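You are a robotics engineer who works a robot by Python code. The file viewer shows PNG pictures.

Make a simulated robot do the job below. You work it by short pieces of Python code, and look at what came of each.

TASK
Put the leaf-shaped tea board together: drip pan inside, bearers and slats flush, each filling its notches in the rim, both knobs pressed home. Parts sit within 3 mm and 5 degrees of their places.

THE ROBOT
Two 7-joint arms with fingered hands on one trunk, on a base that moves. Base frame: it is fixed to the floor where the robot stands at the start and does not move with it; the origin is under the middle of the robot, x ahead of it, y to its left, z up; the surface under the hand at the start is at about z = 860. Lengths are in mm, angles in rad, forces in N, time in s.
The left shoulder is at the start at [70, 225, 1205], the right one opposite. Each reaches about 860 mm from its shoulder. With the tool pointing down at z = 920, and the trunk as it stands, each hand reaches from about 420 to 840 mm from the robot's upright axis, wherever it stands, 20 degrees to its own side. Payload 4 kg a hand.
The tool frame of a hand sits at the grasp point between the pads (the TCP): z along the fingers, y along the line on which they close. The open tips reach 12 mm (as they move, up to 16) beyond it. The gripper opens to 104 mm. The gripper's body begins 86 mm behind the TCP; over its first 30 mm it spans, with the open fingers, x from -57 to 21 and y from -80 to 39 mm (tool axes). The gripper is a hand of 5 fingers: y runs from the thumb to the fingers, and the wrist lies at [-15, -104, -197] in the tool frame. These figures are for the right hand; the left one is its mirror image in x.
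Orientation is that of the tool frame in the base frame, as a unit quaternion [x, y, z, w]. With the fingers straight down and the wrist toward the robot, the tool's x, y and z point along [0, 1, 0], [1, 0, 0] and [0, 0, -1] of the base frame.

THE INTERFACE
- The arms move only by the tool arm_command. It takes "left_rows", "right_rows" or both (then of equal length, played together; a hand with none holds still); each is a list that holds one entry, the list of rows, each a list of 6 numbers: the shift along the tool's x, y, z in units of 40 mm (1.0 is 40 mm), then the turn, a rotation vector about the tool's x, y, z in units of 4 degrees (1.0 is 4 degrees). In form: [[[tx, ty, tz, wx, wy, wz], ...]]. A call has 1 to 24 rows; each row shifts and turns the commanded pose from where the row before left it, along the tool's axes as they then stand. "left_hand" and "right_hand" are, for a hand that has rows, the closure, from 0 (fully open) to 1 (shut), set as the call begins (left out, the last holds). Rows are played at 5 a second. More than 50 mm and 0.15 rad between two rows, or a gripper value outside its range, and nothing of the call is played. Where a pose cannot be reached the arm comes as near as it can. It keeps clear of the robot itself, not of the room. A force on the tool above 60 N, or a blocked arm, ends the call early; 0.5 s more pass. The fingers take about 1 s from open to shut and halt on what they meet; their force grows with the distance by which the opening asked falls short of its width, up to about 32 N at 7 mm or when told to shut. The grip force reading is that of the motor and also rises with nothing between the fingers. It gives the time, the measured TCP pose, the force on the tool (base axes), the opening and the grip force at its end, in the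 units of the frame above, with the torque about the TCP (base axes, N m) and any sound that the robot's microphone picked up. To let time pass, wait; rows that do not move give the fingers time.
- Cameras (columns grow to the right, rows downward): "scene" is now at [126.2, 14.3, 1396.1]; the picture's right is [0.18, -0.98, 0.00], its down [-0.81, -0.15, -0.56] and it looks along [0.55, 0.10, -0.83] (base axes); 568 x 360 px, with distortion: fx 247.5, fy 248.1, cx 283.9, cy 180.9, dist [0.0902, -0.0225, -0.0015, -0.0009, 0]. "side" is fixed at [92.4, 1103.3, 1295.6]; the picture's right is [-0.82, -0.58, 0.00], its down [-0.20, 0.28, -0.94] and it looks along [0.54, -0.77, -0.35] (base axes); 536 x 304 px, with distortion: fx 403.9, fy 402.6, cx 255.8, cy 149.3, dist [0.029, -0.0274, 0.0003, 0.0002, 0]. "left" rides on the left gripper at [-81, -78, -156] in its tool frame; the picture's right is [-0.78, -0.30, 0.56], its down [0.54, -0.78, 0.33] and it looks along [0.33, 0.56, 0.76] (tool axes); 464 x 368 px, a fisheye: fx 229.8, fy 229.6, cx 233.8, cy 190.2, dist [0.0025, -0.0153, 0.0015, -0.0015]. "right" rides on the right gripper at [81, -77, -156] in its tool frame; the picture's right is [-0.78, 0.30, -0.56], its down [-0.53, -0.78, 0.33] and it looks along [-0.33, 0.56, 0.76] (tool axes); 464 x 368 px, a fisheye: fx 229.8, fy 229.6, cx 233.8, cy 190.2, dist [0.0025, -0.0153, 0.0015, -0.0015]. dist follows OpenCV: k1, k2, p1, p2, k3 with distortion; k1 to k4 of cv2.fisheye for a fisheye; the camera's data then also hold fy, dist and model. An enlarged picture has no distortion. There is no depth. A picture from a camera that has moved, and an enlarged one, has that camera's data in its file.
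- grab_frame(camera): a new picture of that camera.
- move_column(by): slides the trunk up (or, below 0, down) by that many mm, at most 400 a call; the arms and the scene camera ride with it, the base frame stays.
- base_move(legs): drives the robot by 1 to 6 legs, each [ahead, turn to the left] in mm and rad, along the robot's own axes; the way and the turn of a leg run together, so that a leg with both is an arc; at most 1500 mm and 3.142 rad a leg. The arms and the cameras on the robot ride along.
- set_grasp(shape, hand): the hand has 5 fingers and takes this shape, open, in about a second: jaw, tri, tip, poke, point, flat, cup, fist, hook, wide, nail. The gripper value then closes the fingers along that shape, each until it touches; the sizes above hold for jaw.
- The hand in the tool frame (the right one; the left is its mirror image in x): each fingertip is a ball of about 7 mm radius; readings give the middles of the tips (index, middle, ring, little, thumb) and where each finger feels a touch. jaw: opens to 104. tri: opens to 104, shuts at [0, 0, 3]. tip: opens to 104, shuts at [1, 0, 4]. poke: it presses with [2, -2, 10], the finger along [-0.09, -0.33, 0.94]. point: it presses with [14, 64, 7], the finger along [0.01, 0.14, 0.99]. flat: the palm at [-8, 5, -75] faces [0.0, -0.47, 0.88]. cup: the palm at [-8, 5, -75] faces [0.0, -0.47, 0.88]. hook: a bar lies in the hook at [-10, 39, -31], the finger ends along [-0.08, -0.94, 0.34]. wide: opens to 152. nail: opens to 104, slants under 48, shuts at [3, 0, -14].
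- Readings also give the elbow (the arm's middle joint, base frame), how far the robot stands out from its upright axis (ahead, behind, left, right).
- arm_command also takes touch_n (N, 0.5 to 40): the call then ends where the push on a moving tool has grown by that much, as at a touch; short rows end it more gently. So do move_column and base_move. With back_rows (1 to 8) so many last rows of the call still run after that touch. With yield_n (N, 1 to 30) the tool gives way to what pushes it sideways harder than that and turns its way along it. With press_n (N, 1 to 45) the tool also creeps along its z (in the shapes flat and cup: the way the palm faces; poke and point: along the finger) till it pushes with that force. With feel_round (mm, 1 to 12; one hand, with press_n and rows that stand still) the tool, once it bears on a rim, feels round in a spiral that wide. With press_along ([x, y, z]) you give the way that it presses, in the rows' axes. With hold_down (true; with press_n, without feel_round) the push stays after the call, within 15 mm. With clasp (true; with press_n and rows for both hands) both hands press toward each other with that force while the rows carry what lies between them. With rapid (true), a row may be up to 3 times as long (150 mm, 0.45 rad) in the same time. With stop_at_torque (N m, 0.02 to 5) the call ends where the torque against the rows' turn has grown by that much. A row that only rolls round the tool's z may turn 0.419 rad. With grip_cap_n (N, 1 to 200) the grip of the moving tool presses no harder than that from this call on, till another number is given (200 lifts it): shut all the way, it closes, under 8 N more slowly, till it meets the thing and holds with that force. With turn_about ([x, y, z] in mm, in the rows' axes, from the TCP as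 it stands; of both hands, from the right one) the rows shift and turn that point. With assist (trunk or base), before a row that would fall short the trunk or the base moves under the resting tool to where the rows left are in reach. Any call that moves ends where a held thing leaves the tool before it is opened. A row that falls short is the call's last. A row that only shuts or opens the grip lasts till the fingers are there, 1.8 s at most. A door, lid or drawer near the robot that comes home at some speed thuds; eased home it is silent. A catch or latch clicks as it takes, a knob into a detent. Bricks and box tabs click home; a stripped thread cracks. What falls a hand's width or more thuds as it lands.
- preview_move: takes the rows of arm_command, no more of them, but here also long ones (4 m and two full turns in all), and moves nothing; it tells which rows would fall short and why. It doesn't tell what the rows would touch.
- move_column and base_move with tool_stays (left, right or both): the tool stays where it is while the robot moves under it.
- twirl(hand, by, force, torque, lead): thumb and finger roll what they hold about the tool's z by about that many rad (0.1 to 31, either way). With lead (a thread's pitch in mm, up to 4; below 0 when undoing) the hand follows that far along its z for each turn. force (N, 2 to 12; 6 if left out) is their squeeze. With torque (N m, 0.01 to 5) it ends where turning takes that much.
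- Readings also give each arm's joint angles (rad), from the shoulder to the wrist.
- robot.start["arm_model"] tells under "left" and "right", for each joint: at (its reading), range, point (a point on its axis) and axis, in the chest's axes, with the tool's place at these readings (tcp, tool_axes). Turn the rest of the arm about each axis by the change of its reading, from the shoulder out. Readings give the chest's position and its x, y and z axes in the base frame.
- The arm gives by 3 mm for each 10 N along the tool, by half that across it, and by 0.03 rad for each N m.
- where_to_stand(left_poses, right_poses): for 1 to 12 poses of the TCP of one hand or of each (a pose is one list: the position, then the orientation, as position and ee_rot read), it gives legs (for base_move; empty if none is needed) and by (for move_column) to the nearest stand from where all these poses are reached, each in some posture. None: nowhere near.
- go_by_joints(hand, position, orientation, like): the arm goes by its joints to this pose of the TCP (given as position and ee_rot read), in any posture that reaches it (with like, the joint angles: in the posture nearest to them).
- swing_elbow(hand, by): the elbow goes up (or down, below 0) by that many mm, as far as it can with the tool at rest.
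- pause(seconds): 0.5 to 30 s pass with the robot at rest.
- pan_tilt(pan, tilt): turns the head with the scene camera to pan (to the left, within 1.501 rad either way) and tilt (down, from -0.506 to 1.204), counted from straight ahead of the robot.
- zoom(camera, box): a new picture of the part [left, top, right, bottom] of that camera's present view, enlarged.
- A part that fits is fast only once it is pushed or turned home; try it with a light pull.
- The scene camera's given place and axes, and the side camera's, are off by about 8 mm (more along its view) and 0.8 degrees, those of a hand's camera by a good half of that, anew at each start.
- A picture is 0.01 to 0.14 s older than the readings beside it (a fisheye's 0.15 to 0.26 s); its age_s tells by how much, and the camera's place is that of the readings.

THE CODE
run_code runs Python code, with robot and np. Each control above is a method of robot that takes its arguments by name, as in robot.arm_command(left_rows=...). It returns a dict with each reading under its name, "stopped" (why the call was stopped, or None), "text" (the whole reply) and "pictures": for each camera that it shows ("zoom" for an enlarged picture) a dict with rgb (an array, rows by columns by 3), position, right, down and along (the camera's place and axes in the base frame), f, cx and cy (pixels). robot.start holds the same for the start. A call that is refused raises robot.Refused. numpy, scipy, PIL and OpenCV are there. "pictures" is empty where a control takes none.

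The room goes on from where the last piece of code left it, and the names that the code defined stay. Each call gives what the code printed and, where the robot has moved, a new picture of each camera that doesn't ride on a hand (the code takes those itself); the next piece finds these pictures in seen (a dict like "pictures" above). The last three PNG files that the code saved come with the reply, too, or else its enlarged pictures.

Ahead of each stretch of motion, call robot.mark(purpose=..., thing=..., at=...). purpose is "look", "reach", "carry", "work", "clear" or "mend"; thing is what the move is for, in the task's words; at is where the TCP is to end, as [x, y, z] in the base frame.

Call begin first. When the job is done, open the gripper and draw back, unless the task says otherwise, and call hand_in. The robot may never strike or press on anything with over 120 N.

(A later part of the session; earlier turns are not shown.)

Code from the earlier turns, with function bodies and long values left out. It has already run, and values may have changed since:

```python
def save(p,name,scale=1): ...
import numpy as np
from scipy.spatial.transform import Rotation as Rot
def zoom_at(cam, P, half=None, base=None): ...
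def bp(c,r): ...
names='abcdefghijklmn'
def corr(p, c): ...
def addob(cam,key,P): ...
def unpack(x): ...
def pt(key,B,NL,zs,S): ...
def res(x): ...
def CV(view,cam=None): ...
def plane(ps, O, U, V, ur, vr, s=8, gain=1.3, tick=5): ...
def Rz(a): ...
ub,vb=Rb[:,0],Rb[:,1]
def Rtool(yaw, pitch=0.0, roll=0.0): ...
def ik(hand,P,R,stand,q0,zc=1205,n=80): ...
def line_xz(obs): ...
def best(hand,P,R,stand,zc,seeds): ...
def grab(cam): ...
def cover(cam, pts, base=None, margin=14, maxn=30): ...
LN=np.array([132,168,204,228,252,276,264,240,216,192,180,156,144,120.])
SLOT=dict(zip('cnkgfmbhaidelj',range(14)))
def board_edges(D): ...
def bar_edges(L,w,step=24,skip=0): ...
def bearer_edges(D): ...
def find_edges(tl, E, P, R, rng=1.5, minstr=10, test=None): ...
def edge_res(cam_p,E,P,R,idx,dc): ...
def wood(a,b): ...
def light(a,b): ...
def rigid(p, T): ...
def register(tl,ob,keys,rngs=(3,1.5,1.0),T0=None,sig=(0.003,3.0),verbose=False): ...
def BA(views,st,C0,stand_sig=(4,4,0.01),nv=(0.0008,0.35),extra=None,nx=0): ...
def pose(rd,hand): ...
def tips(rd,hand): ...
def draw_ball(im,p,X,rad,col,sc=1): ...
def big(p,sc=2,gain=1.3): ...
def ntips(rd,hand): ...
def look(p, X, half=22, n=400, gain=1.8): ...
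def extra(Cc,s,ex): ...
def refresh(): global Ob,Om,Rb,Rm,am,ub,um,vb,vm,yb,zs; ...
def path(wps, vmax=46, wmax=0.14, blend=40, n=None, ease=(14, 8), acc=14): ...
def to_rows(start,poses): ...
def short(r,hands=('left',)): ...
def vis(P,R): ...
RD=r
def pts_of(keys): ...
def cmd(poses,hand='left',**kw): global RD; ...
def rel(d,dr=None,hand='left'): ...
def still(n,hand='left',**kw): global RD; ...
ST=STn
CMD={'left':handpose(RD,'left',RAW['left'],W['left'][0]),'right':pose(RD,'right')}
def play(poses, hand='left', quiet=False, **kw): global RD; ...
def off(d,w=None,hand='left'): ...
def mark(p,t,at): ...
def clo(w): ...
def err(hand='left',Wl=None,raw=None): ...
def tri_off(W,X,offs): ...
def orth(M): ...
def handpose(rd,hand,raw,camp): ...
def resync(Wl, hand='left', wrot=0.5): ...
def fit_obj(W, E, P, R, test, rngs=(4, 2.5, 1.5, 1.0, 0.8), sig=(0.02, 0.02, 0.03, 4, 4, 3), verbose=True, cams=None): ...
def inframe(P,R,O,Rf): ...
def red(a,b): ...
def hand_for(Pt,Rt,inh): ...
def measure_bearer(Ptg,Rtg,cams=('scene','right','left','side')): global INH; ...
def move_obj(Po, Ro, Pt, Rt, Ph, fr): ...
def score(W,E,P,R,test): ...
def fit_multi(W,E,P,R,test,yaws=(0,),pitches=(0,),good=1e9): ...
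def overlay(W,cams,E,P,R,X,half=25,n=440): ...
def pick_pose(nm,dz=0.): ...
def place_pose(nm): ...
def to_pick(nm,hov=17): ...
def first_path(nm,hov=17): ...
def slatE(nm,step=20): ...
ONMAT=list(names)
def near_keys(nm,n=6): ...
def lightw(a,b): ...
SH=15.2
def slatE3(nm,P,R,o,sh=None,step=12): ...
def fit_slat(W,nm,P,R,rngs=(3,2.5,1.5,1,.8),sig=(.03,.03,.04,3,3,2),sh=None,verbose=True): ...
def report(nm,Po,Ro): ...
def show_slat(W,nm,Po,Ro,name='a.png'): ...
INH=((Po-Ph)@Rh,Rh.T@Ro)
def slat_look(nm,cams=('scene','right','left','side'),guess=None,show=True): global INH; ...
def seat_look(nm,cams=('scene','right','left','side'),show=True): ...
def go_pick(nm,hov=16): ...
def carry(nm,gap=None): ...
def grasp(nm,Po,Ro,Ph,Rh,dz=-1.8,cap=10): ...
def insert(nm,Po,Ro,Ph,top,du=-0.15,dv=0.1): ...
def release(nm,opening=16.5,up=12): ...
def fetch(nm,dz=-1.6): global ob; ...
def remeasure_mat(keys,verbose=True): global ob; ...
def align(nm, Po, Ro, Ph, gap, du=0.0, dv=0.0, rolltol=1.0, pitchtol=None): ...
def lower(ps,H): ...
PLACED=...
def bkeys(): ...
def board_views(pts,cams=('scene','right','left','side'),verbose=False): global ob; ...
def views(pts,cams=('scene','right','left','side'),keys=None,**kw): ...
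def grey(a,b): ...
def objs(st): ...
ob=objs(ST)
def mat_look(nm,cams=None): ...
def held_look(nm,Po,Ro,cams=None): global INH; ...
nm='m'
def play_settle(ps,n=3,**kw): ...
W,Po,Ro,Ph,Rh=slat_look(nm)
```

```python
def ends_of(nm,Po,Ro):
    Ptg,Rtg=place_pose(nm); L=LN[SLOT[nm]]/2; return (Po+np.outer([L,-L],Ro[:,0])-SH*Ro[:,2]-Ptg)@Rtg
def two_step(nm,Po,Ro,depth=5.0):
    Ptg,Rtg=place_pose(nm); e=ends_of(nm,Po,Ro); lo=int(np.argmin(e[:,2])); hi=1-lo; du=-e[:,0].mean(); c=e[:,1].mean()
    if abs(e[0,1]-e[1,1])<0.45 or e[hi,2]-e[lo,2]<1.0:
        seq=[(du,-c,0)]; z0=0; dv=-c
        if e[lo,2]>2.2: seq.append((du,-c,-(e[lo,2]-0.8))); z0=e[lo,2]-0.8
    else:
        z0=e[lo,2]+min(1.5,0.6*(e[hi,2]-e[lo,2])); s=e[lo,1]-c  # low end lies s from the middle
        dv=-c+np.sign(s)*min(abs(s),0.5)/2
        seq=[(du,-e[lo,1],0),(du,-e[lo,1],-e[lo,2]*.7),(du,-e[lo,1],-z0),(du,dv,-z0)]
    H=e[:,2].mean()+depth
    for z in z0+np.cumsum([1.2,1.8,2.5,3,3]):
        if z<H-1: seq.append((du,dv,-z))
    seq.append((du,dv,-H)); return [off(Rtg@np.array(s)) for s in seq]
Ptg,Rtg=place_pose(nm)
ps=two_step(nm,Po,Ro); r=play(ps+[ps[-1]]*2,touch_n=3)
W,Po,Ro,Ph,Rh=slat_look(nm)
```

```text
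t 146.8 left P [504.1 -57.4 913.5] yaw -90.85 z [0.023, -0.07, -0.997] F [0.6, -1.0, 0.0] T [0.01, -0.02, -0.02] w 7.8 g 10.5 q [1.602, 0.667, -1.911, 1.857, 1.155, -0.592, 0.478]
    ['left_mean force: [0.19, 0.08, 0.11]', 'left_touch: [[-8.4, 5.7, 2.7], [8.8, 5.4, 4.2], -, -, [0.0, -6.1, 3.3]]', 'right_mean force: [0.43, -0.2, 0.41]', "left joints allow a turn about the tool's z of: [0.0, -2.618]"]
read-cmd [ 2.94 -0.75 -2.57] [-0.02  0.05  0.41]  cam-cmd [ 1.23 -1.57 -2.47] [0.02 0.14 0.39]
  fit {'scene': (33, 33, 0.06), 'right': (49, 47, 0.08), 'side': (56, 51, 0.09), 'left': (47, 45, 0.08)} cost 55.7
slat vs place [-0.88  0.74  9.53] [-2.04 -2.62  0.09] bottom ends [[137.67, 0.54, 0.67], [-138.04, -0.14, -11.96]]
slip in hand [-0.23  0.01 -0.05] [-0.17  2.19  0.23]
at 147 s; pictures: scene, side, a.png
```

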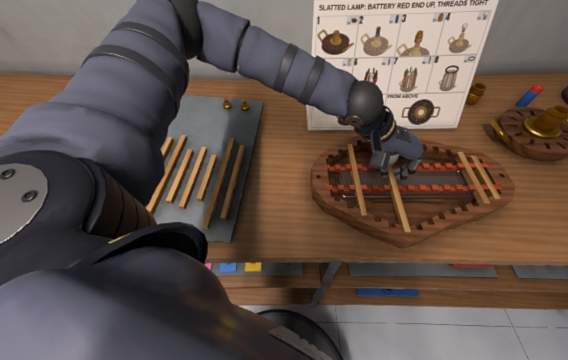

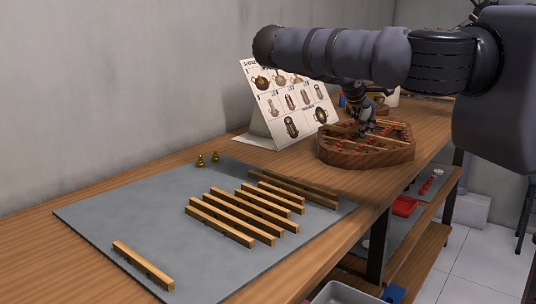

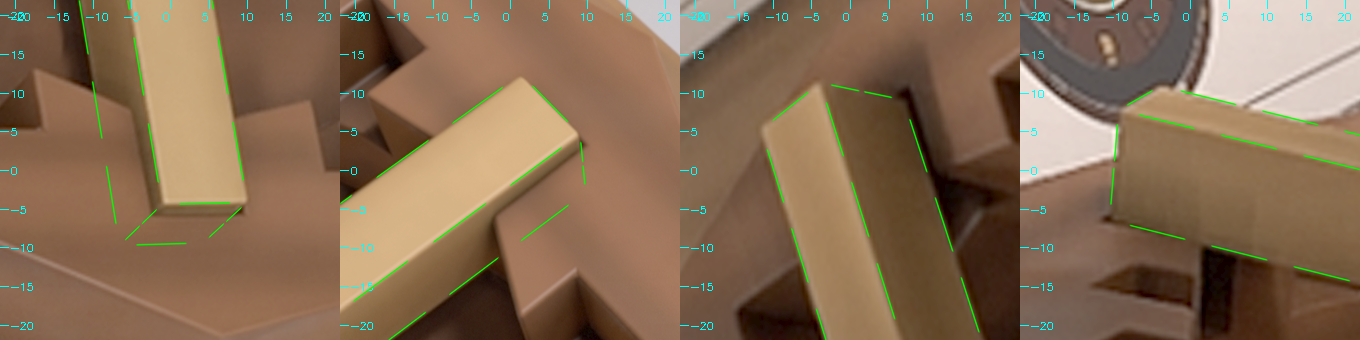

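```python
d=Rtg@[0.2,-0.7,0]
r=play([off(d),off(d),off(d-[0,0,.3],0.008*vb),off(d-[0,0,.8],0.016*vb)]+[off(d-[0,0,1.2],0.022*vb)]*3,touch_n=3)
W,Po,Ro,Ph,Rh=slat_look(nm)
```

```text
t 148.5 left P [504.5 -58.2 912.9] yaw -91.16 z [0.003, -0.066, -0.998] F [0.1, 1.2, 0.1] T [-0.01, -0.03, -0.02] w 7.6 g 9.6 q [1.602, 0.667, -1.915, 1.84, 1.213, -0.572, 0.431]
    ['left_mean force: [0.24, 0.78, -0.15]', 'left_touch: [[-9.5, 4.8, 2.8], [7.9, 5.2, 4.1], -, -, [0.3, -7.6, 2.8]]', 'right_mean force: [-0.36, -0.34, -0.31]', "left joints allow a turn about the tool's z of: [0.0, -2.793]"]
read-cmd [ 3.15 -0.85 -1.97] [ 0.2  -0.08  0.02]  cam-cmd [ 1.46 -1.77 -2.01] [ 0.07  0.02 -0.04]
  fit {'scene': (36, 33, 0.04), 'right': (42, 41, 0.07), 'side': (58, 49, 0.11), 'left': (47, 46, 0.05)} cost 58.2
slat vs place [-0.43 -0.13  8.76] [-1.29 -0.4  -0.01] bottom ends [[137.67, -0.48, -5.48], [-138.32, -0.47, -7.4]]
slip in hand [-0.03 -0.02  0.04] [ 0.71 -1.06 -0.37]
at 149 s; pictures: scene, side, a.png
```

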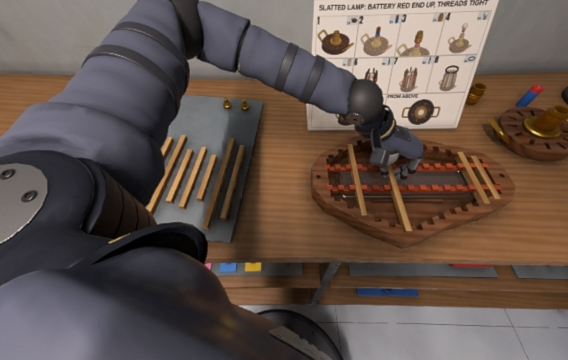

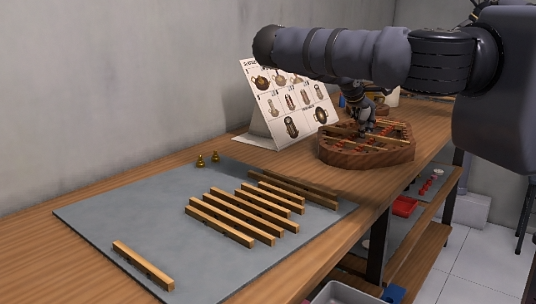

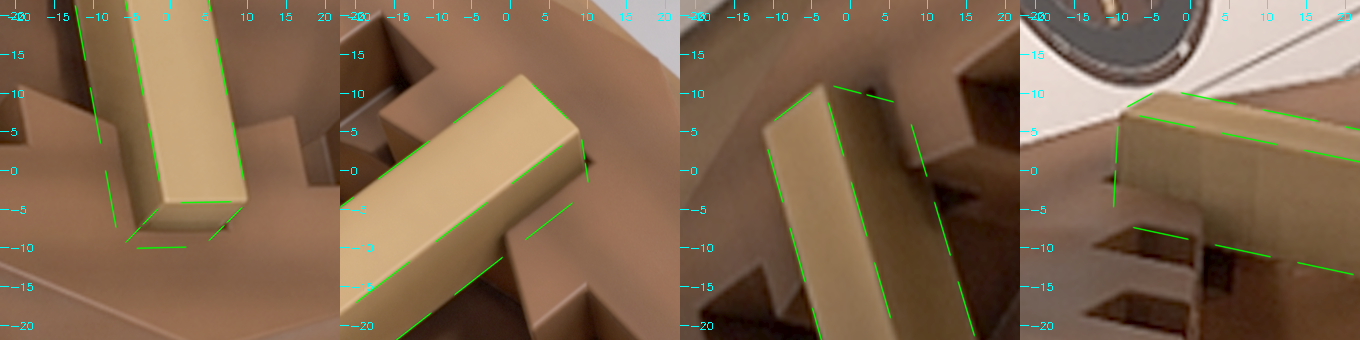

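```python
def finish(nm,Po,Ro):
    global ob
    Ptg,Rtg=place_pose(nm); e=ends_of(nm,Po,Ro); s=SLOT[nm]; taken=[SLOT[k] for k in PLACED]
    free=(s+1 not in taken and s-1 not in taken and 0<s<13); H=(Po-Ptg)[2]-(2.5 if free else 9.5)
    d=Rtg@[-0.6*e[:,0].mean(),-0.6*e[:,1].mean(),0]
    if H>1.2:
        r=play([off(d-[0,0,z]) for z in [z for z in (1.5,4,7) if z<H-1]+[H]],touch_n=3,quiet=True)
        if r['stopped']: short(r)
    release(nm,opening=16.5 if free else 16); W,Po,Ro=seat_look(nm); L=LN[s]/2
    ok=np.abs((Po+np.outer([L,-L],Ro[:,0])-Ptg)[:,2]).max()<0.7
    if ok: PLACED[nm]=(Po,Ro); ob=objs(ST)
    return ok
def carry(nm,gap=None):
    global INH
    INH=(INH[0]+[0.5,-0.3,0],Rot.from_rotvec(np.radians([-1.6,-0.8,0])).as_matrix()@INH[1])  # how slats settle once lifted
    gap=gap or 5.5+LN[SLOT[nm]]/2*0.03
    Ptg,Rtg=place_pose(nm); Pe,Re=hand_for(Ptg+[0,0,SH+gap],Rtg,INH); P,R=CMD['left']
    mark('carry','slat',Pe-[0,0,8+gap])
    ps=path([(P,R),(np.r_[P[:2],946],R),(np.r_[Pe[:2],950],Re),(Pe,Re)],blend=[38,22],ease=(9,5),vmax=49,acc=15)
    ONMAT.remove(nm); return play_settle(ps,n=4)
if finish(nm,Po,Ro):
    nm='n'; res_=fetch(nm,dz=-2.0)
    if res_: W,Po,Ro,Ph,Rh=res_
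```

```text
read-cmd [ 2.05  0.07 -0.82] [ 0.2  -0.08  0.02]  cam-cmd [ 1.6  -1.16 -1.59] [ 0.02  0.   -0.09]
seat m [146, 10, 146, 146] [0.02 0.15 0.05] [-0.09  0.01  0.01] top ends [[138.02, 0.18, 0.03], [-137.98, 0.12, 0.08]]
t 156.0 left P [579.2 742.1 898. ] yaw -97.11 z [-0.01, -0.059, -0.998] F [-0.3, -0.5, -0.3] T [0.0, -0.04, -0.02] w 15.8 g 0.0 q [1.958, 1.915, -2.138, 0.627, 2.178, -1.831, -2.292]
    ['left_mean force: [-0.04, -0.49, 0.07]', 'right_mean force: [0.23, 0.41, 0.33]', "left joints allow a turn about the tool's z of: [0.698, -1.92]"]
left 9 n 83 inl 77 mad 0.102 T [ 0.06  0.09 -0.2 ] [ 0.34 -2.57  1.85]
read-cmd [ 0.71 -0.49 -1.8 ] [0.   0.13 0.19]  cam-cmd [ 1.02 -0.95 -0.28] [0.17 0.13 0.13]
  fit {'left': (11, 11, 0.07), 'side': (13, 13, 0.07)}
hand vs slat [ 0.12 -0.09 -0.28] [ 1.31 -0.89 14.69]
t 157.8 left P [578.2 743.7 882.3] yaw -97.11 z [-0.008, -0.06, -0.998] F [0.4, 0.2, 1.0] T [0.02, 0.03, -0.01] w 15.7 g 0.0 q [2.025, 1.911, -2.229, 0.599, 2.183, -1.812, -2.321]
STOPPED: stopped in row 5 (left hand): the force on the tool changed by as much as was asked; the commanded pose now lies on the row's line, as far along as the tool got
    ['left_touch: [-, -, -, -, [-3.6, -19.0, 12.1]]', "left joints allow a turn about the tool's z of: [0.698, -1.92]", "stopped in row 5 (left hand): the force on the tool changed by as much as was asked; the commanded pose now lies on the row's line, as far along as the tool got"]
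at 158 s; pictures: scene, side, b.png
```

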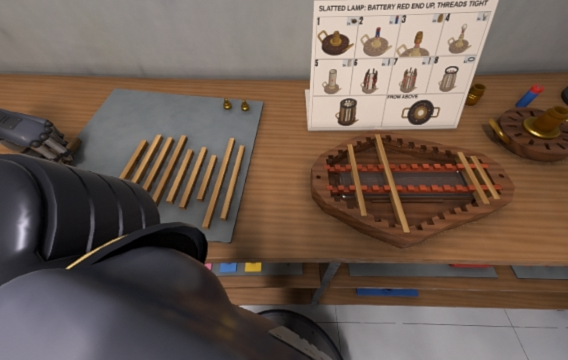

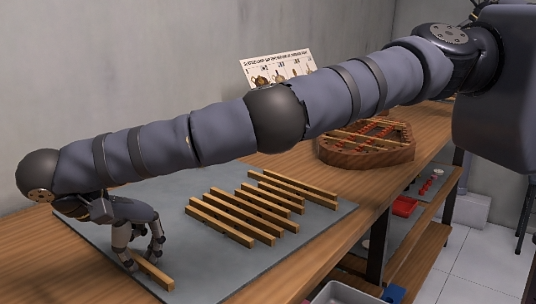

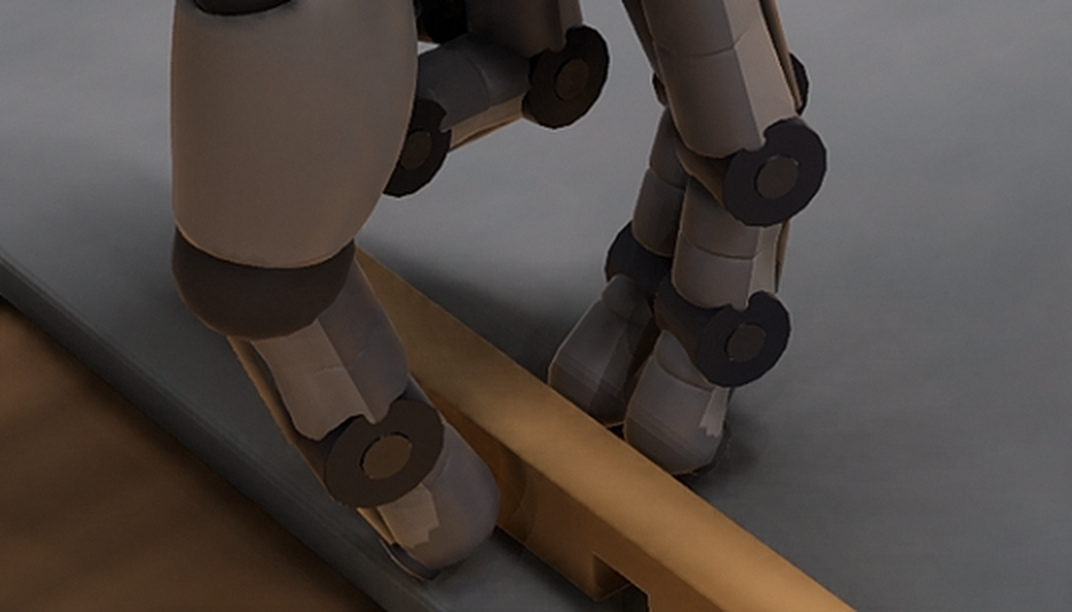

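```python
def after_grasp(nm,Po,Ro):
    W=held_look(nm,Po,Ro); print(np.degrees(Rot.from_matrix(INH[1]).as_euler('xyz')))
    tc=[l for l in RD['text'].split('\n') if l.startswith('left_touch')]
    if INH[0][2]>0.3 or not tc or tc[0].count('[')<4: print('CHECK grip'); save(zoom_at('side',CMD['left'][0]),'b.png',2); return None
    CMD['left']=(handpose(RD,'left',None,W['left'][0])[0],CMD['left'][1])
    r=carry(nm); return slat_look(nm)
r=play([off([0,0,0.5])]*2,left_hand=1.0,grip_cap_n=10)
res_=after_grasp(nm,Po,Ro)
if res_: W,Po,Ro,Ph,Rh=res_
```

```text
t 158.9 left P [578.  743.9 882.2] yaw -97.11 z [-0.008, -0.06, -0.998] F [-0.5, 0.0, 1.1] T [0.02, -0.04, 0.0] w 6.9 g 10.8 q [2.025, 1.911, -2.229, 0.599, 2.183, -1.812, -2.321]
    ['left_touch: [[-9.2, 5.5, 3.1], [8.9, 5.3, 4.3], -, -, [0.7, -7.2, 4.0]]', "left joints allow a turn about the tool's z of: [0.698, -1.92]"]
  fit {'left': (17, 8, 0.37), 'side': (27, 27, 0.09)} cost 31.1
slat moved [ 60.63 802.65 -12.05] [ 3.67  0.35 -5.45] in tool [ 0.86  0.02 -1.33]
read-cmd [ 0.51 -0.29 -2.4 ] [0.   0.13 0.19]  cam-cmd [-0.08 -1.4  -1.06] [0.36 0.25 0.16]
[-174.49    0.21   -0.62]
t 163.6 left P [504.8  47.9 928.2] yaw -91.85 z [0.003, -0.07, -0.998] F [0.6, -0.1, -0.9] T [-0.02, 0.01, -0.04] w 5.1 g 10.0 q [1.627, 1.005, -1.922, 2.119, 1.223, -0.6, 0.305]
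    ['left_mean force: [0.08, 0.21, -0.35]', 'left_touch: [[-9.4, 4.9, 2.9], [8.5, 4.8, 3.4], -, -, [0.3, -7.8, 2.4]]', 'right_mean force: [0.21, 0.25, -0.03]', "left joints allow a turn about the tool's z of: [3.316, -2.443]"]
read-cmd [1.24 2.3  0.5 ] [-0.09  0.35 -0.19]  cam-cmd [-1.24 -0.03 -0.19] [ 0.02  0.42 -0.19]
  fit {'scene': (32, 30, 0.07), 'right': (32, 27, 0.08), 'side': (42, 39, 0.13), 'left': (28, 25, 0.1)} cost 67.0
slat vs place [-0.63  0.62 23.77] [-0.13  3.01  0.23] bottom ends [[82.45, 0.91, 4.17], [-85.31, 0.26, 13.01]]
slip in hand [ 0.59 -0.63 -0.8 ] [-0.16 -2.56 -0.59]
at 164 s; pictures: scene, side, a.png
```

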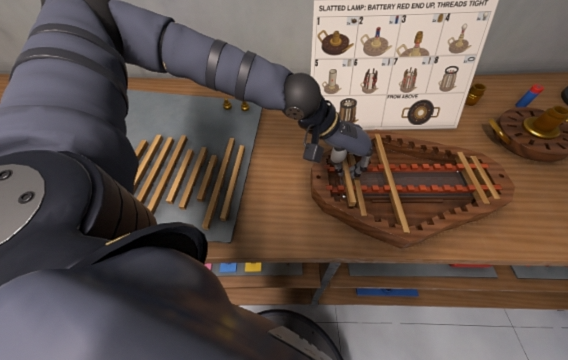

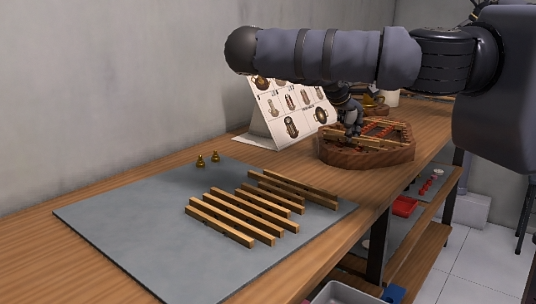

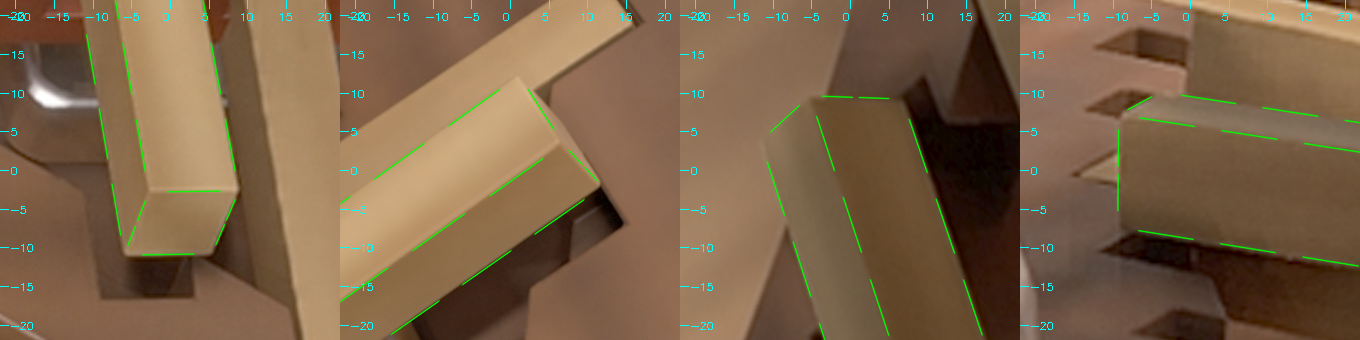

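```python
def fetch(nm,dz=-1.4):
    global ob
    r=go_pick(nm,hov=15)
    if r['stopped']: return None
    W,Po,Ro,Ph,Rh=mat_look(nm)
    ST['S'][names.index(nm)]=[Po[0],Po[1],np.arctan2(Ro[1,0],Ro[0,0])]; ob=objs(ST)
    e=(Ph-Po)@Ro
    if abs(e[0])>5 or abs(e[1])>3.5 or abs(e[2]-15)>4.5: print('CHECK'); save(zoom_at('side',Ph),'b.png',2); return None
    if not grasp(nm,Po,Ro,Ph,Rh,dz=dz): save(zoom_at('side',Ph),'b.png',2); return None
    return after_grasp(nm,Po,Ro)
def line_up(nm,Po,Ro,Ph,gap=3.0):
    r=play_settle(align(nm,Po,Ro,Ph,gap,rolltol=1.2,pitchtol=1.0/(LN[SLOT[nm]]/2)),n=5,quiet=True)
    return slat_look(nm)
W,Po,Ro,Ph,Rh=line_up(nm,Po,Ro,Ph)
```

```text
read-cmd [ 0.26  1.8  -0.05] [0.04 0.28 0.01]  cam-cmd [-1.42 -0.15 -0.66] [0.02 0.46 0.01]
  fit {'scene': (32, 30, 0.07), 'right': (27, 27, 0.05), 'side': (39, 34, 0.15), 'left': (27, 25, 0.05)} cost 45.1
slat vs place [-0.31  0.02 17.83] [-0.21  0.98 -0.3 ] bottom ends [[83.41, -0.47, 1.2], [-84.56, 0.41, 4.07]]
slip in hand [-0.32 -0.1  -0.12] [-0.1  -0.29  0.47]
at 165 s; pictures: scene, side, a.png
```

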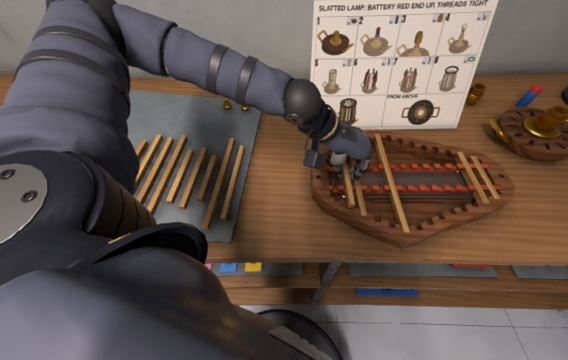

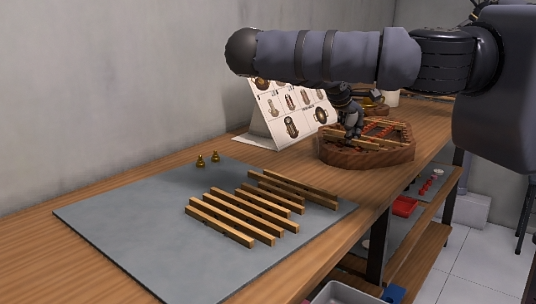

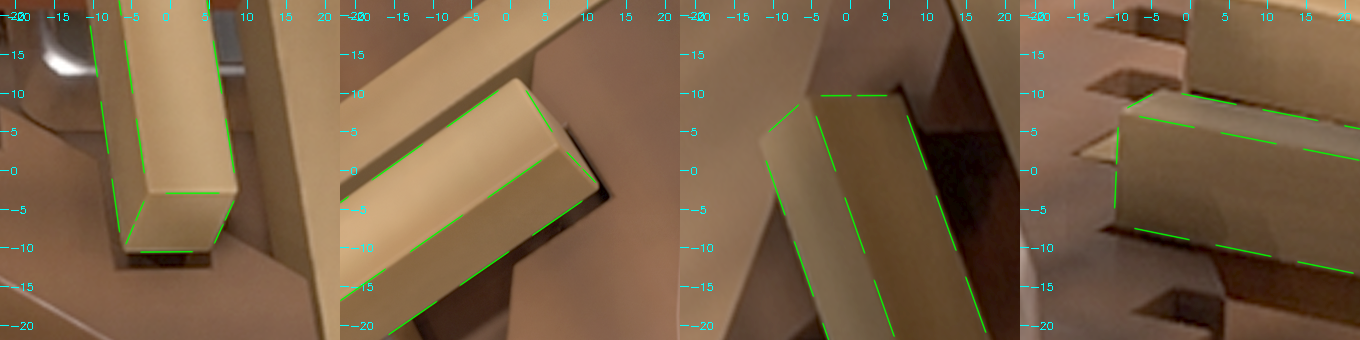

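```python
def put_in(nm,Po,Ro,depth=4.5):
    ps=two_step(nm,Po,Ro,depth); r=play(ps+[ps[-1]]*2,touch_n=3,quiet=True)
    if r['stopped']: short(r)
    return slat_look(nm)
def ease_in(nm,Po,Ro):
    # one end rests on the rim: slide it onto the line and tip it down
    Ptg,Rtg=place_pose(nm); e=ends_of(nm,Po,Ro); hi=int(np.argmax(e[:,2])); s=1 if hi==0 else -1; L=LN[SLOT[nm]]/2
    dv=-np.clip(e[hi,1]*1.1,-1.3,1.3); ex=s*e[hi,0]-L; du=-s*(ex+0.1) if ex>0.2 else 0; d=Rtg@[du,dv,0]
    w=s*vb*min(0.022,0.45*(e[hi,2]-e[1-hi,2])/(2*L))
    r=play([off(d),off(d),off(d-[0,0,.3],w*.4),off(d-[0,0,.6],w*.75)]+[off(d-[0,0,.8],w)]*3,touch_n=3,quiet=True)
    if r['stopped']: short(r)
    return slat_look(nm)
W,Po,Ro,Ph,Rh=put_in(nm,Po,Ro)
if ends_of(nm,Po,Ro)[:,2].max()<-1.5: print(finish(nm,Po,Ro))
```

```text
read-cmd [ 0.69  0.5  -1.01] [ 0.04  0.27 -0.11]  cam-cmd [-0.77  0.02 -1.24] [ 0.02  0.39 -0.07]
  fit {'scene': (25, 24, 0.06), 'right': (27, 27, 0.05), 'side': (31, 29, 0.11), 'left': (24, 24, 0.06)} cost 29.2
slat vs place [ 0.79  0.19 10.36] [-0.88 -3.78  0.22] bottom ends [[85.61, 0.33, 0.73], [-82.02, -0.4, -10.35]]
slip in hand [-0.11 -0.16 -0.26] [-0.59  4.73 -0.32]
at 167 s; pictures: scene, side, a.png
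```

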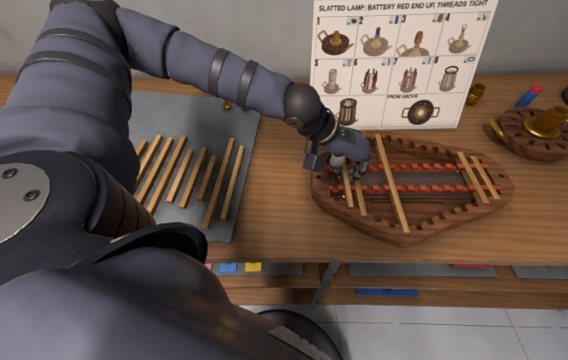

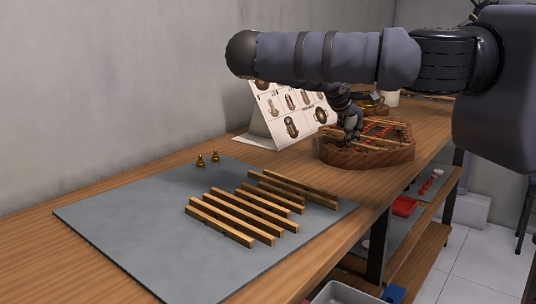

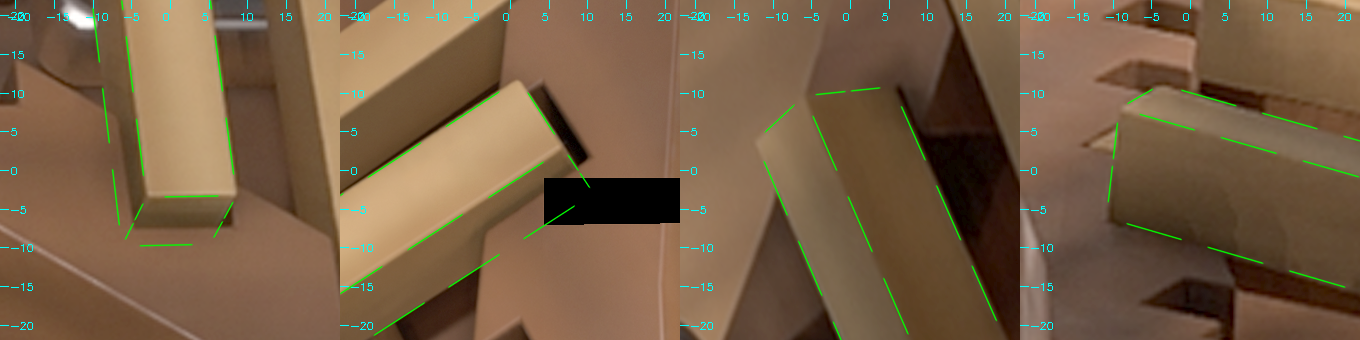

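```python
def soft(c,k=0.3): return float(np.sign(c)*max(abs(c)-k,0))
Ptg,Rtg=place_pose(nm); d=Rtg@[-1.0,-0.1,0]; w=0.022*vb
r=play([off(d),off(d),off(d-[0,0,.3],w*.4),off(d-[0,0,.4],w*.75)]+[off(d-[0,0,.4],w)]*3,touch_n=3)
W,Po,Ro,Ph,Rh=slat_look(nm)
if ends_of(nm,Po,Ro)[:,2].max()<-1.5: print(finish(nm,Po,Ro))
```

```text
t 169.0 left P [504.   46.4 912.2] yaw -92.00 z [0.023, -0.068, -0.997] F [-0.6, 0.6, 0.1] T [0.0, -0.02, -0.01] w 5.7 g 9.9 q [1.587, 0.993, -1.925, 2.112, 1.136, -0.59, 0.347]
    ['left_mean force: [0.19, 0.09, -0.29]', 'left_touch: [[-9.2, 4.7, 3.3], [9.3, 5.2, 4.3], -, -, [-0.1, -7.0, 2.9]]', 'right_mean force: [-0.26, -0.25, -0.37]', "left joints allow a turn about the tool's z of: [0.175, -2.443]"]
read-cmd [-0.01  1.68 -2.31] [ 0.04  0.27 -0.04]  cam-cmd [-1.08  0.04 -1.86] [ 0.06  0.25 -0.04]
  fit {'scene': (27, 24, 0.09), 'right': (24, 24, 0.04), 'side': (30, 26, 0.12), 'left': (23, 23, 0.09)} cost 42.7
slat vs place [-0.41  0.08  9.31] [-1.18 -0.54  0.12] bottom ends [[83.73, -0.05, -5.09], [-84.26, -0.42, -6.67]]
slip in hand [0.07 0.03 0.01] [-0.38 -2.12  0.  ]
read-cmd [ 0.99  1.08 -0.81] [ 0.04  0.27 -0.04]  cam-cmd [-0.96 -0.82 -1.06] [ 0.05  0.22 -0.  ]
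seat n [84, 31, 73, 84] [ 0.38 -0.04  0.14] [ 0.32  0.02 -0.24] top ends [[84.38, -0.39, 0.11], [-83.62, 0.32, 0.17]]
True
at 172 s; pictures: scene, side, a.png, b.png
```

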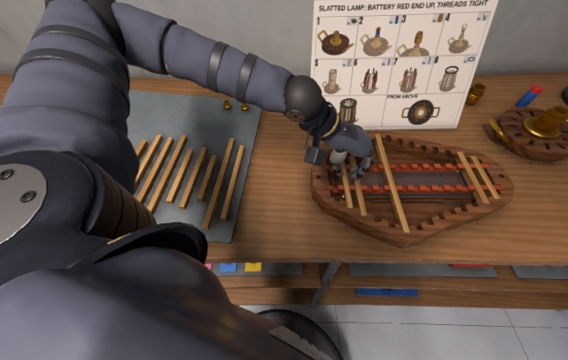

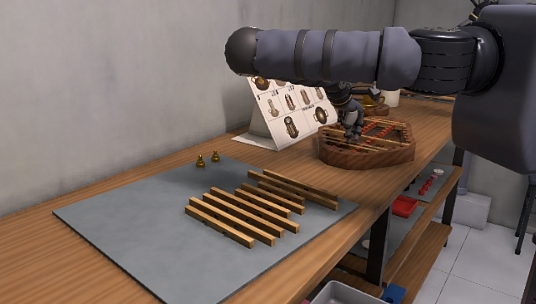

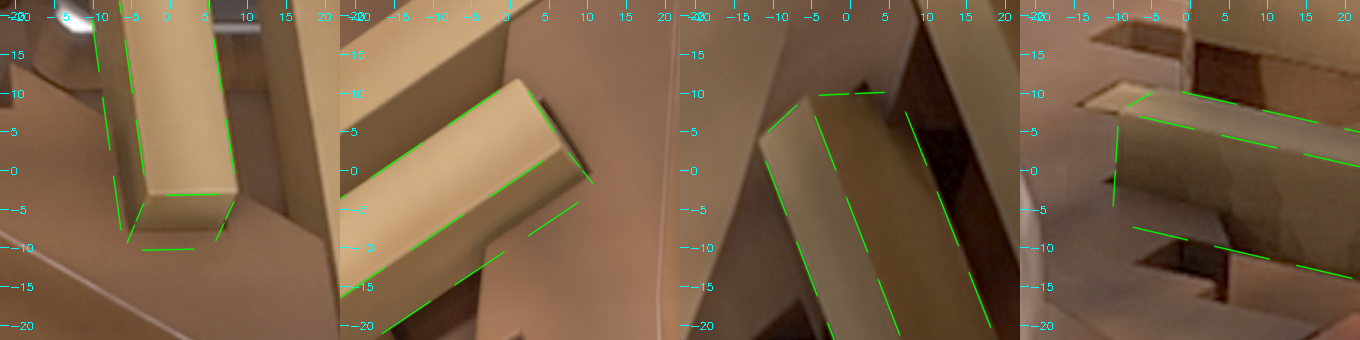

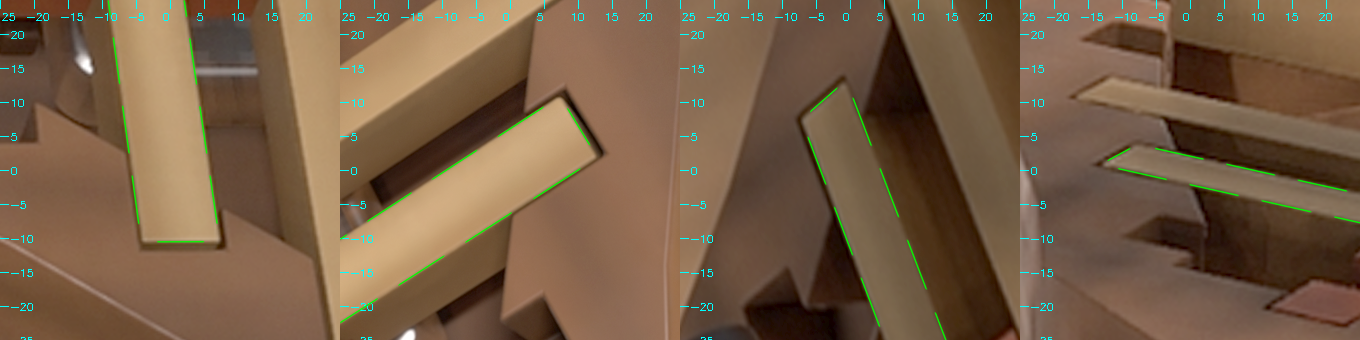

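```python
def align(nm,Po,Ro,Ph,gap,tilt=1.6,rolltol=1.2):
    Ptg,Rtg=place_pose(nm); a=Rot.from_matrix(Rtg.T@Ro).as_rotvec(); L=LN[SLOT[nm]]/2
    Rt=Rtg@Rot.from_rotvec([np.clip(a[0],-np.radians(rolltol),np.radians(rolltol)),np.clip(a[1],tilt/L,1.6*tilt/L),0]).as_matrix()
    Pt=Ptg+Rtg@[-0.4,0,gap+L*Rot.from_matrix(Rtg.T@Rt).as_rotvec()[1]]+SH*Rt[:,2]; ang=np.degrees(Rot.from_matrix(Rt@Ro.T).magnitude())
    return move_obj(Po,Ro,Pt,Rt,Ph,[(.6,.4),1] if ang>0.8 or (Po-Pt)[2]>3 else [1])
def line_up(nm,Po,Ro,Ph,gap=2.2):
    r=play_settle(align(nm,Po,Ro,Ph,gap),n=5,quiet=True); return slat_look(nm)
def two_step(nm,Po,Ro,depth=4.5):
    Ptg,Rtg=place_pose(nm); e=ends_of(nm,Po,Ro); lo=int(np.argmin(e[:,2])); hi=1-lo; sg=1 if lo==0 else -1; c=e[:,1].mean(); uc=e[:,0].mean(); dz=e[hi,2]-e[lo,2]
    if dz<1.3:
        u1=u2=soft(-uc,.25); v1=v2=soft(-c,.25); z0=max(e[lo,2]-0.8,0); seq=[(u1,v1,0)]+([(u1,v1,-z0)] if z0>1.4 else [])
    else:
        u1=0 if -1.6<sg*uc<-0.1 else soft(-sg*0.6-uc,.2); v1=soft(-e[lo,1],.25)
        z0=e[lo,2]+min(1.8,0.6*dz); s=e[lo,1]-c
        u2=u1+soft(sg*0.25-uc-u1-np.sign(u1)*.2,.25); v2=v1+soft(-c+np.sign(s)*min(abs(s),0.5)/2-v1-np.sign(v1)*.25,.25)
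        seq=([(u1,v1,0)] if abs(u1)+abs(v1)>0.05 and e[lo,2]<4 else [])+[(u1,v1,-z) for z in np.arange(e[lo,2]-1,0.6,-3.5)[::-1]]+[(u1,v1,-z0),(u2,v2,-z0-.2)]
    H=e[:,2].mean()+depth
    for z in z0+np.cumsum([1.4,2,2.5,3,3]):
        if z<H-1: seq.append((u2,v2,-z))
    seq.append((u2,v2,-H)); print('steps',np.round(seq,2).tolist()); return [off(Rtg@np.array(s)) for s in seq]
def ease_in(nm,Po,Ro):
    Ptg,Rtg=place_pose(nm); e=ends_of(nm,Po,Ro); hi=int(np.argmax(e[:,2])); s=1 if hi==0 else -1; L=LN[SLOT[nm]]/2
    dv=-np.clip(e[hi,1],-1.3,1.3) if abs(e[hi,1])>0.25 else 0; ex=s*e[hi,0]-L; du=-s*max(ex-0.5,0.35) if ex>0.35 else 0; d=Rtg@[du,dv,0]
    w=s*vb*min(0.022,0.4*(e[hi,2]-e[1-hi,2])/(2*L))
    r=play([off(d),off(d),off(d-[0,0,.3],w*.4),off(d-[0,0,.5],w*.75)]+[off(d-[0,0,.6],w)]*3,touch_n=3,quiet=True)
    if r['stopped']: short(r)
    return slat_look(nm)
def carry(nm,gap=None):
    global INH
    INH=(INH[0]+[0.5,-0.3,0],Rot.from_rotvec(np.radians([-1.6,-0.6,0])).as_matrix()@INH[1])
    gap=gap or 5.5+LN[SLOT[nm]]/2*0.035
    Ptg,Rtg=place_pose(nm); Pe,Re=hand_for(Ptg+[0,0,SH+gap],Rtg,INH); P,R=CMD['left']
    mark('carry','slat',Pe-[0,0,5+gap])
    ps=path([(P,R),(np.r_[P[:2],946],R),(np.r_[Pe[:2],950],Re),(Pe,Re)],blend=[38,22],ease=(9,5),vmax=49,acc=15)
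    ONMAT.remove(nm); return play_settle(ps,n=4)
nm='a'; res_=fetch(nm)
if res_: W,Po,Ro,Ph,Rh=res_
```

```text
t 173.9 left P [523.  315.5 898. ] yaw -97.33 z [-0.014, -0.063, -0.998] F [0.2, -1.0, 0.1] T [0.02, 0.0, -0.01] w 17.6 g 0.0 q [1.658, 1.873, -2.035, 2.175, 1.953, -0.803, -1.035]
    ['left_mean force: [0.31, -0.08, -0.92]', 'right_mean force: [0.01, 0.33, 0.04]', "left joints allow a turn about the tool's z of: [2.967, -0.873]"]
left 11 n 61 inl 59 mad 0.071 T [ 0.21  0.02 -0.15] [ 0.44 -3.36 -1.06]
read-cmd [ 0.59  2.02 -1.8 ] [-0.22  0.37  0.09]  cam-cmd [ 0.22 -0.12 -2.23] [0.01 0.33 0.04]
  fit {'left': (15, 15, 0.06), 'side': (24, 24, 0.04)}
hand vs slat [-0.08 -0.33 -0.07] [ 0.27  0.16 12.76]
t 176.2 left P [522.  313.8 884.9] yaw -97.34 z [-0.014, -0.059, -0.998] F [0.1, 0.0, 1.1] T [0.0, 0.03, 0.03] w 9.5 g 9.8 q [1.641, 1.852, -2.07, 2.162, 1.951, -0.756, -1.056]
    ['left_mean force: [-0.03, 0.06, 0.43]', 'left_touch: [[-8.7, 6.2, 3.9], [7.4, 6.3, 1.9], -, -, [-0.2, -5.4, 3.2]]', 'right_mean force: [0.08, 0.12, 0.16]', "left joints allow a turn about the tool's z of: [3.142, -1.047]"]
  fit {'left': (28, 24, 0.13), 'side': (45, 39, 0.04)} cost 38.3
slat moved [0.02 0.11 0.31] [ 0.84 -0.16  0.56] in tool [ 0.84 -0.96 -0.74]
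read-cmd [-0.12  0.43 -0.74] [0.01 0.35 0.12]  cam-cmd [-0.71 -0.9  -1.2 ] [0.09 0.33 0.1 ]
[-175.73    0.53   -0.45]
t 179.9 left P [ 502.2 -136.1  929.9] yaw -91.48 z [-0.007, -0.044, -0.999] F [0.6, 0.3, -0.4] T [-0.01, 0.02, 0.04] w 8.6 g 10.6 q [1.6, 0.435, -1.857, 1.578, 1.389, -0.625, 0.321]
    ['left_mean force: [0.12, -0.26, -0.12]', 'left_touch: [[-8.0, 5.5, 4.5], [9.0, 5.1, 4.2], -, -, [0.2, -7.3, 3.2]]', 'right_mean force: [0.16, 0.29, 0.1]', "left joints allow a turn about the tool's z of: [1.745, -2.967]"]
read-cmd [2.02 1.2  0.3 ] [0.16 0.41 0.01]  cam-cmd [-0.21 -0.18  0.09] [-0.01  0.36  0.13]
  fit {'scene': (47, 46, 0.06), 'right': (38, 34, 0.09), 'side': (58, 48, 0.13), 'left': (39, 38, 0.06)} cost 72.1
slat vs place [ 0.12 -0.49 23.99] [ 1.83  0.09 -0.27] bottom ends [[108.1, -0.52, 8.61], [-107.9, 0.5, 8.99]]
slip in hand [0.33 0.29 0.58] [1.84 0.24 0.41]
at 180 s; pictures: scene, side, a.png
```

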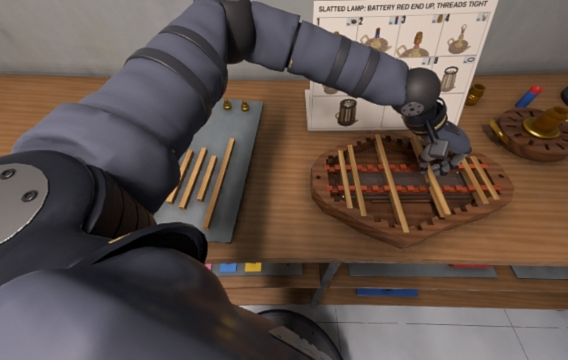

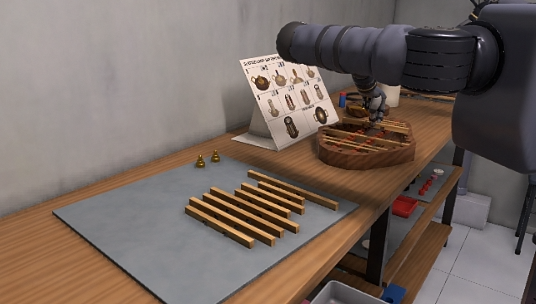

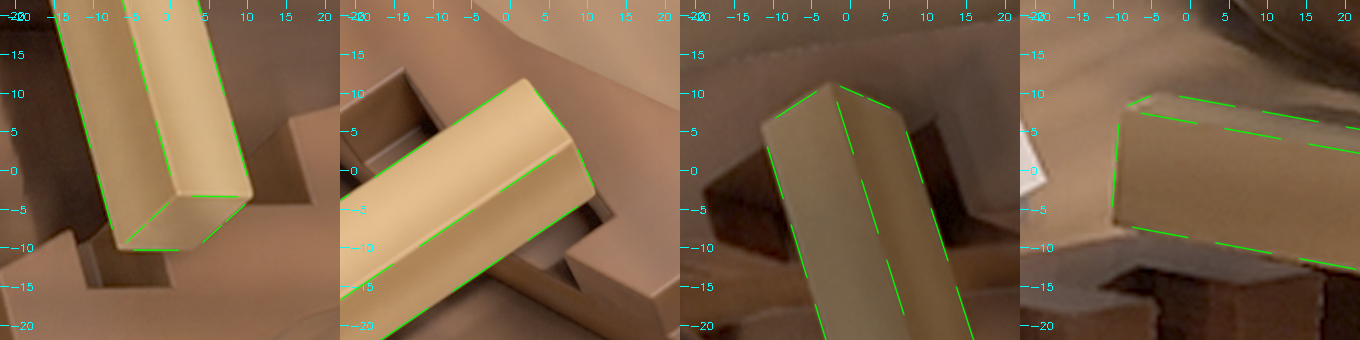

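```python
def place(nm,W,Po,Ro,Ph,Rh,direct=False):
    global STATE
    for it in range(2):
        e=ends_of(nm,Po,Ro); dz=abs(e[0,2]-e[1,2])
        good=abs(e[0,1]-e[1,1])<1.7 and abs(e[:,1].mean())<1.6 and abs(e[:,0].mean())<1.8 and e[:,2].min()>0.9 and (1.3<dz<8 or abs(e[0,1]-e[1,1])<0.5) and e[:,2].min()<(5 if not direct else 12) and abs(inframe(Po,Ro,*place_pose(nm))[1][0])<2.6
        if good: break
        W,Po,Ro,Ph,Rh=line_up(nm,Po,Ro,Ph)
    e=ends_of(nm,Po,Ro); STATE=(W,Po,Ro,Ph,Rh)
    if abs(e[0,1]-e[1,1])>2.2 or e[:,2].min()<0.8: print('CHECK line'); return False
    W,Po,Ro,Ph,Rh=STATE=put_in(nm,Po,Ro); e=ends_of(nm,Po,Ro)
    if e[:,2].max()>-1.5 and e[:,2].min()<-3:
        W,Po,Ro,Ph,Rh=STATE=ease_in(nm,Po,Ro); e=ends_of(nm,Po,Ro)
    if e[:,2].max()>-1.5: print('CHECK entry'); return False
    return finish(nm,Po,Ro)
print(place(nm,W,Po,Ro,Ph,Rh))
```

```text
read-cmd [2.31 1.63 0.17] [ 0.21  0.11 -0.28]  cam-cmd [0.15 0.19 0.31] [ 0.13  0.08 -0.17]
  fit {'scene': (47, 45, 0.1), 'right': (38, 36, 0.11), 'side': (55, 45, 0.13), 'left': (39, 37, 0.07)} cost 74.8
slat vs place [ 0.14  0.07 19.22] [ 1.13  0.6  -0.29] bottom ends [[107.97, -0.15, 2.9], [-108.01, 0.9, 5.15]]
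slip in hand [-0.04 -0.03  0.01] [-0.21 -0.03 -0.  ]
steps [[-0.38, 0.0, 0.0], [-0.38, 0.0, -1.9], [-0.38, 0.0, -4.25], [0.22, -0.38, -4.45], [0.22, -0.38, -5.65], [0.22, -0.38, -8.53]]
read-cmd [ 0.1   2.41 -1.41] [ 0.21  0.12 -0.06]  cam-cmd [-0.63  0.72 -0.84] [ 0.16  0.14 -0.18]
  fit {'scene': (48, 43, 0.05), 'right': (33, 33, 0.08), 'side': (52, 45, 0.11), 'left': (37, 36, 0.05)} cost 62.5
slat vs place [-0.32  0.65 10.12] [-1.4   1.04 -0.  ] bottom ends [[107.39, 0.25, -7.03], [-108.58, 0.3, -3.11]]
slip in hand [ 0.11 -0.4  -0.61] [-2.56 -0.35 -0.3 ]
read-cmd [1.35 1.08 0.22] [ 0.21  0.12 -0.06]  cam-cmd [ 0.16 -0.1  -0.64] [ 0.1   0.09 -0.18]
seat a [119, 9, 50, 119] [ 0.24 -0.4  -0.03] [-0.45  0.01 -0.01] top ends [[108.24, -0.42, -0.04], [-107.76, -0.39, -0.02]]
True
at 186 s; pictures: scene, side, a.png, b.png
```

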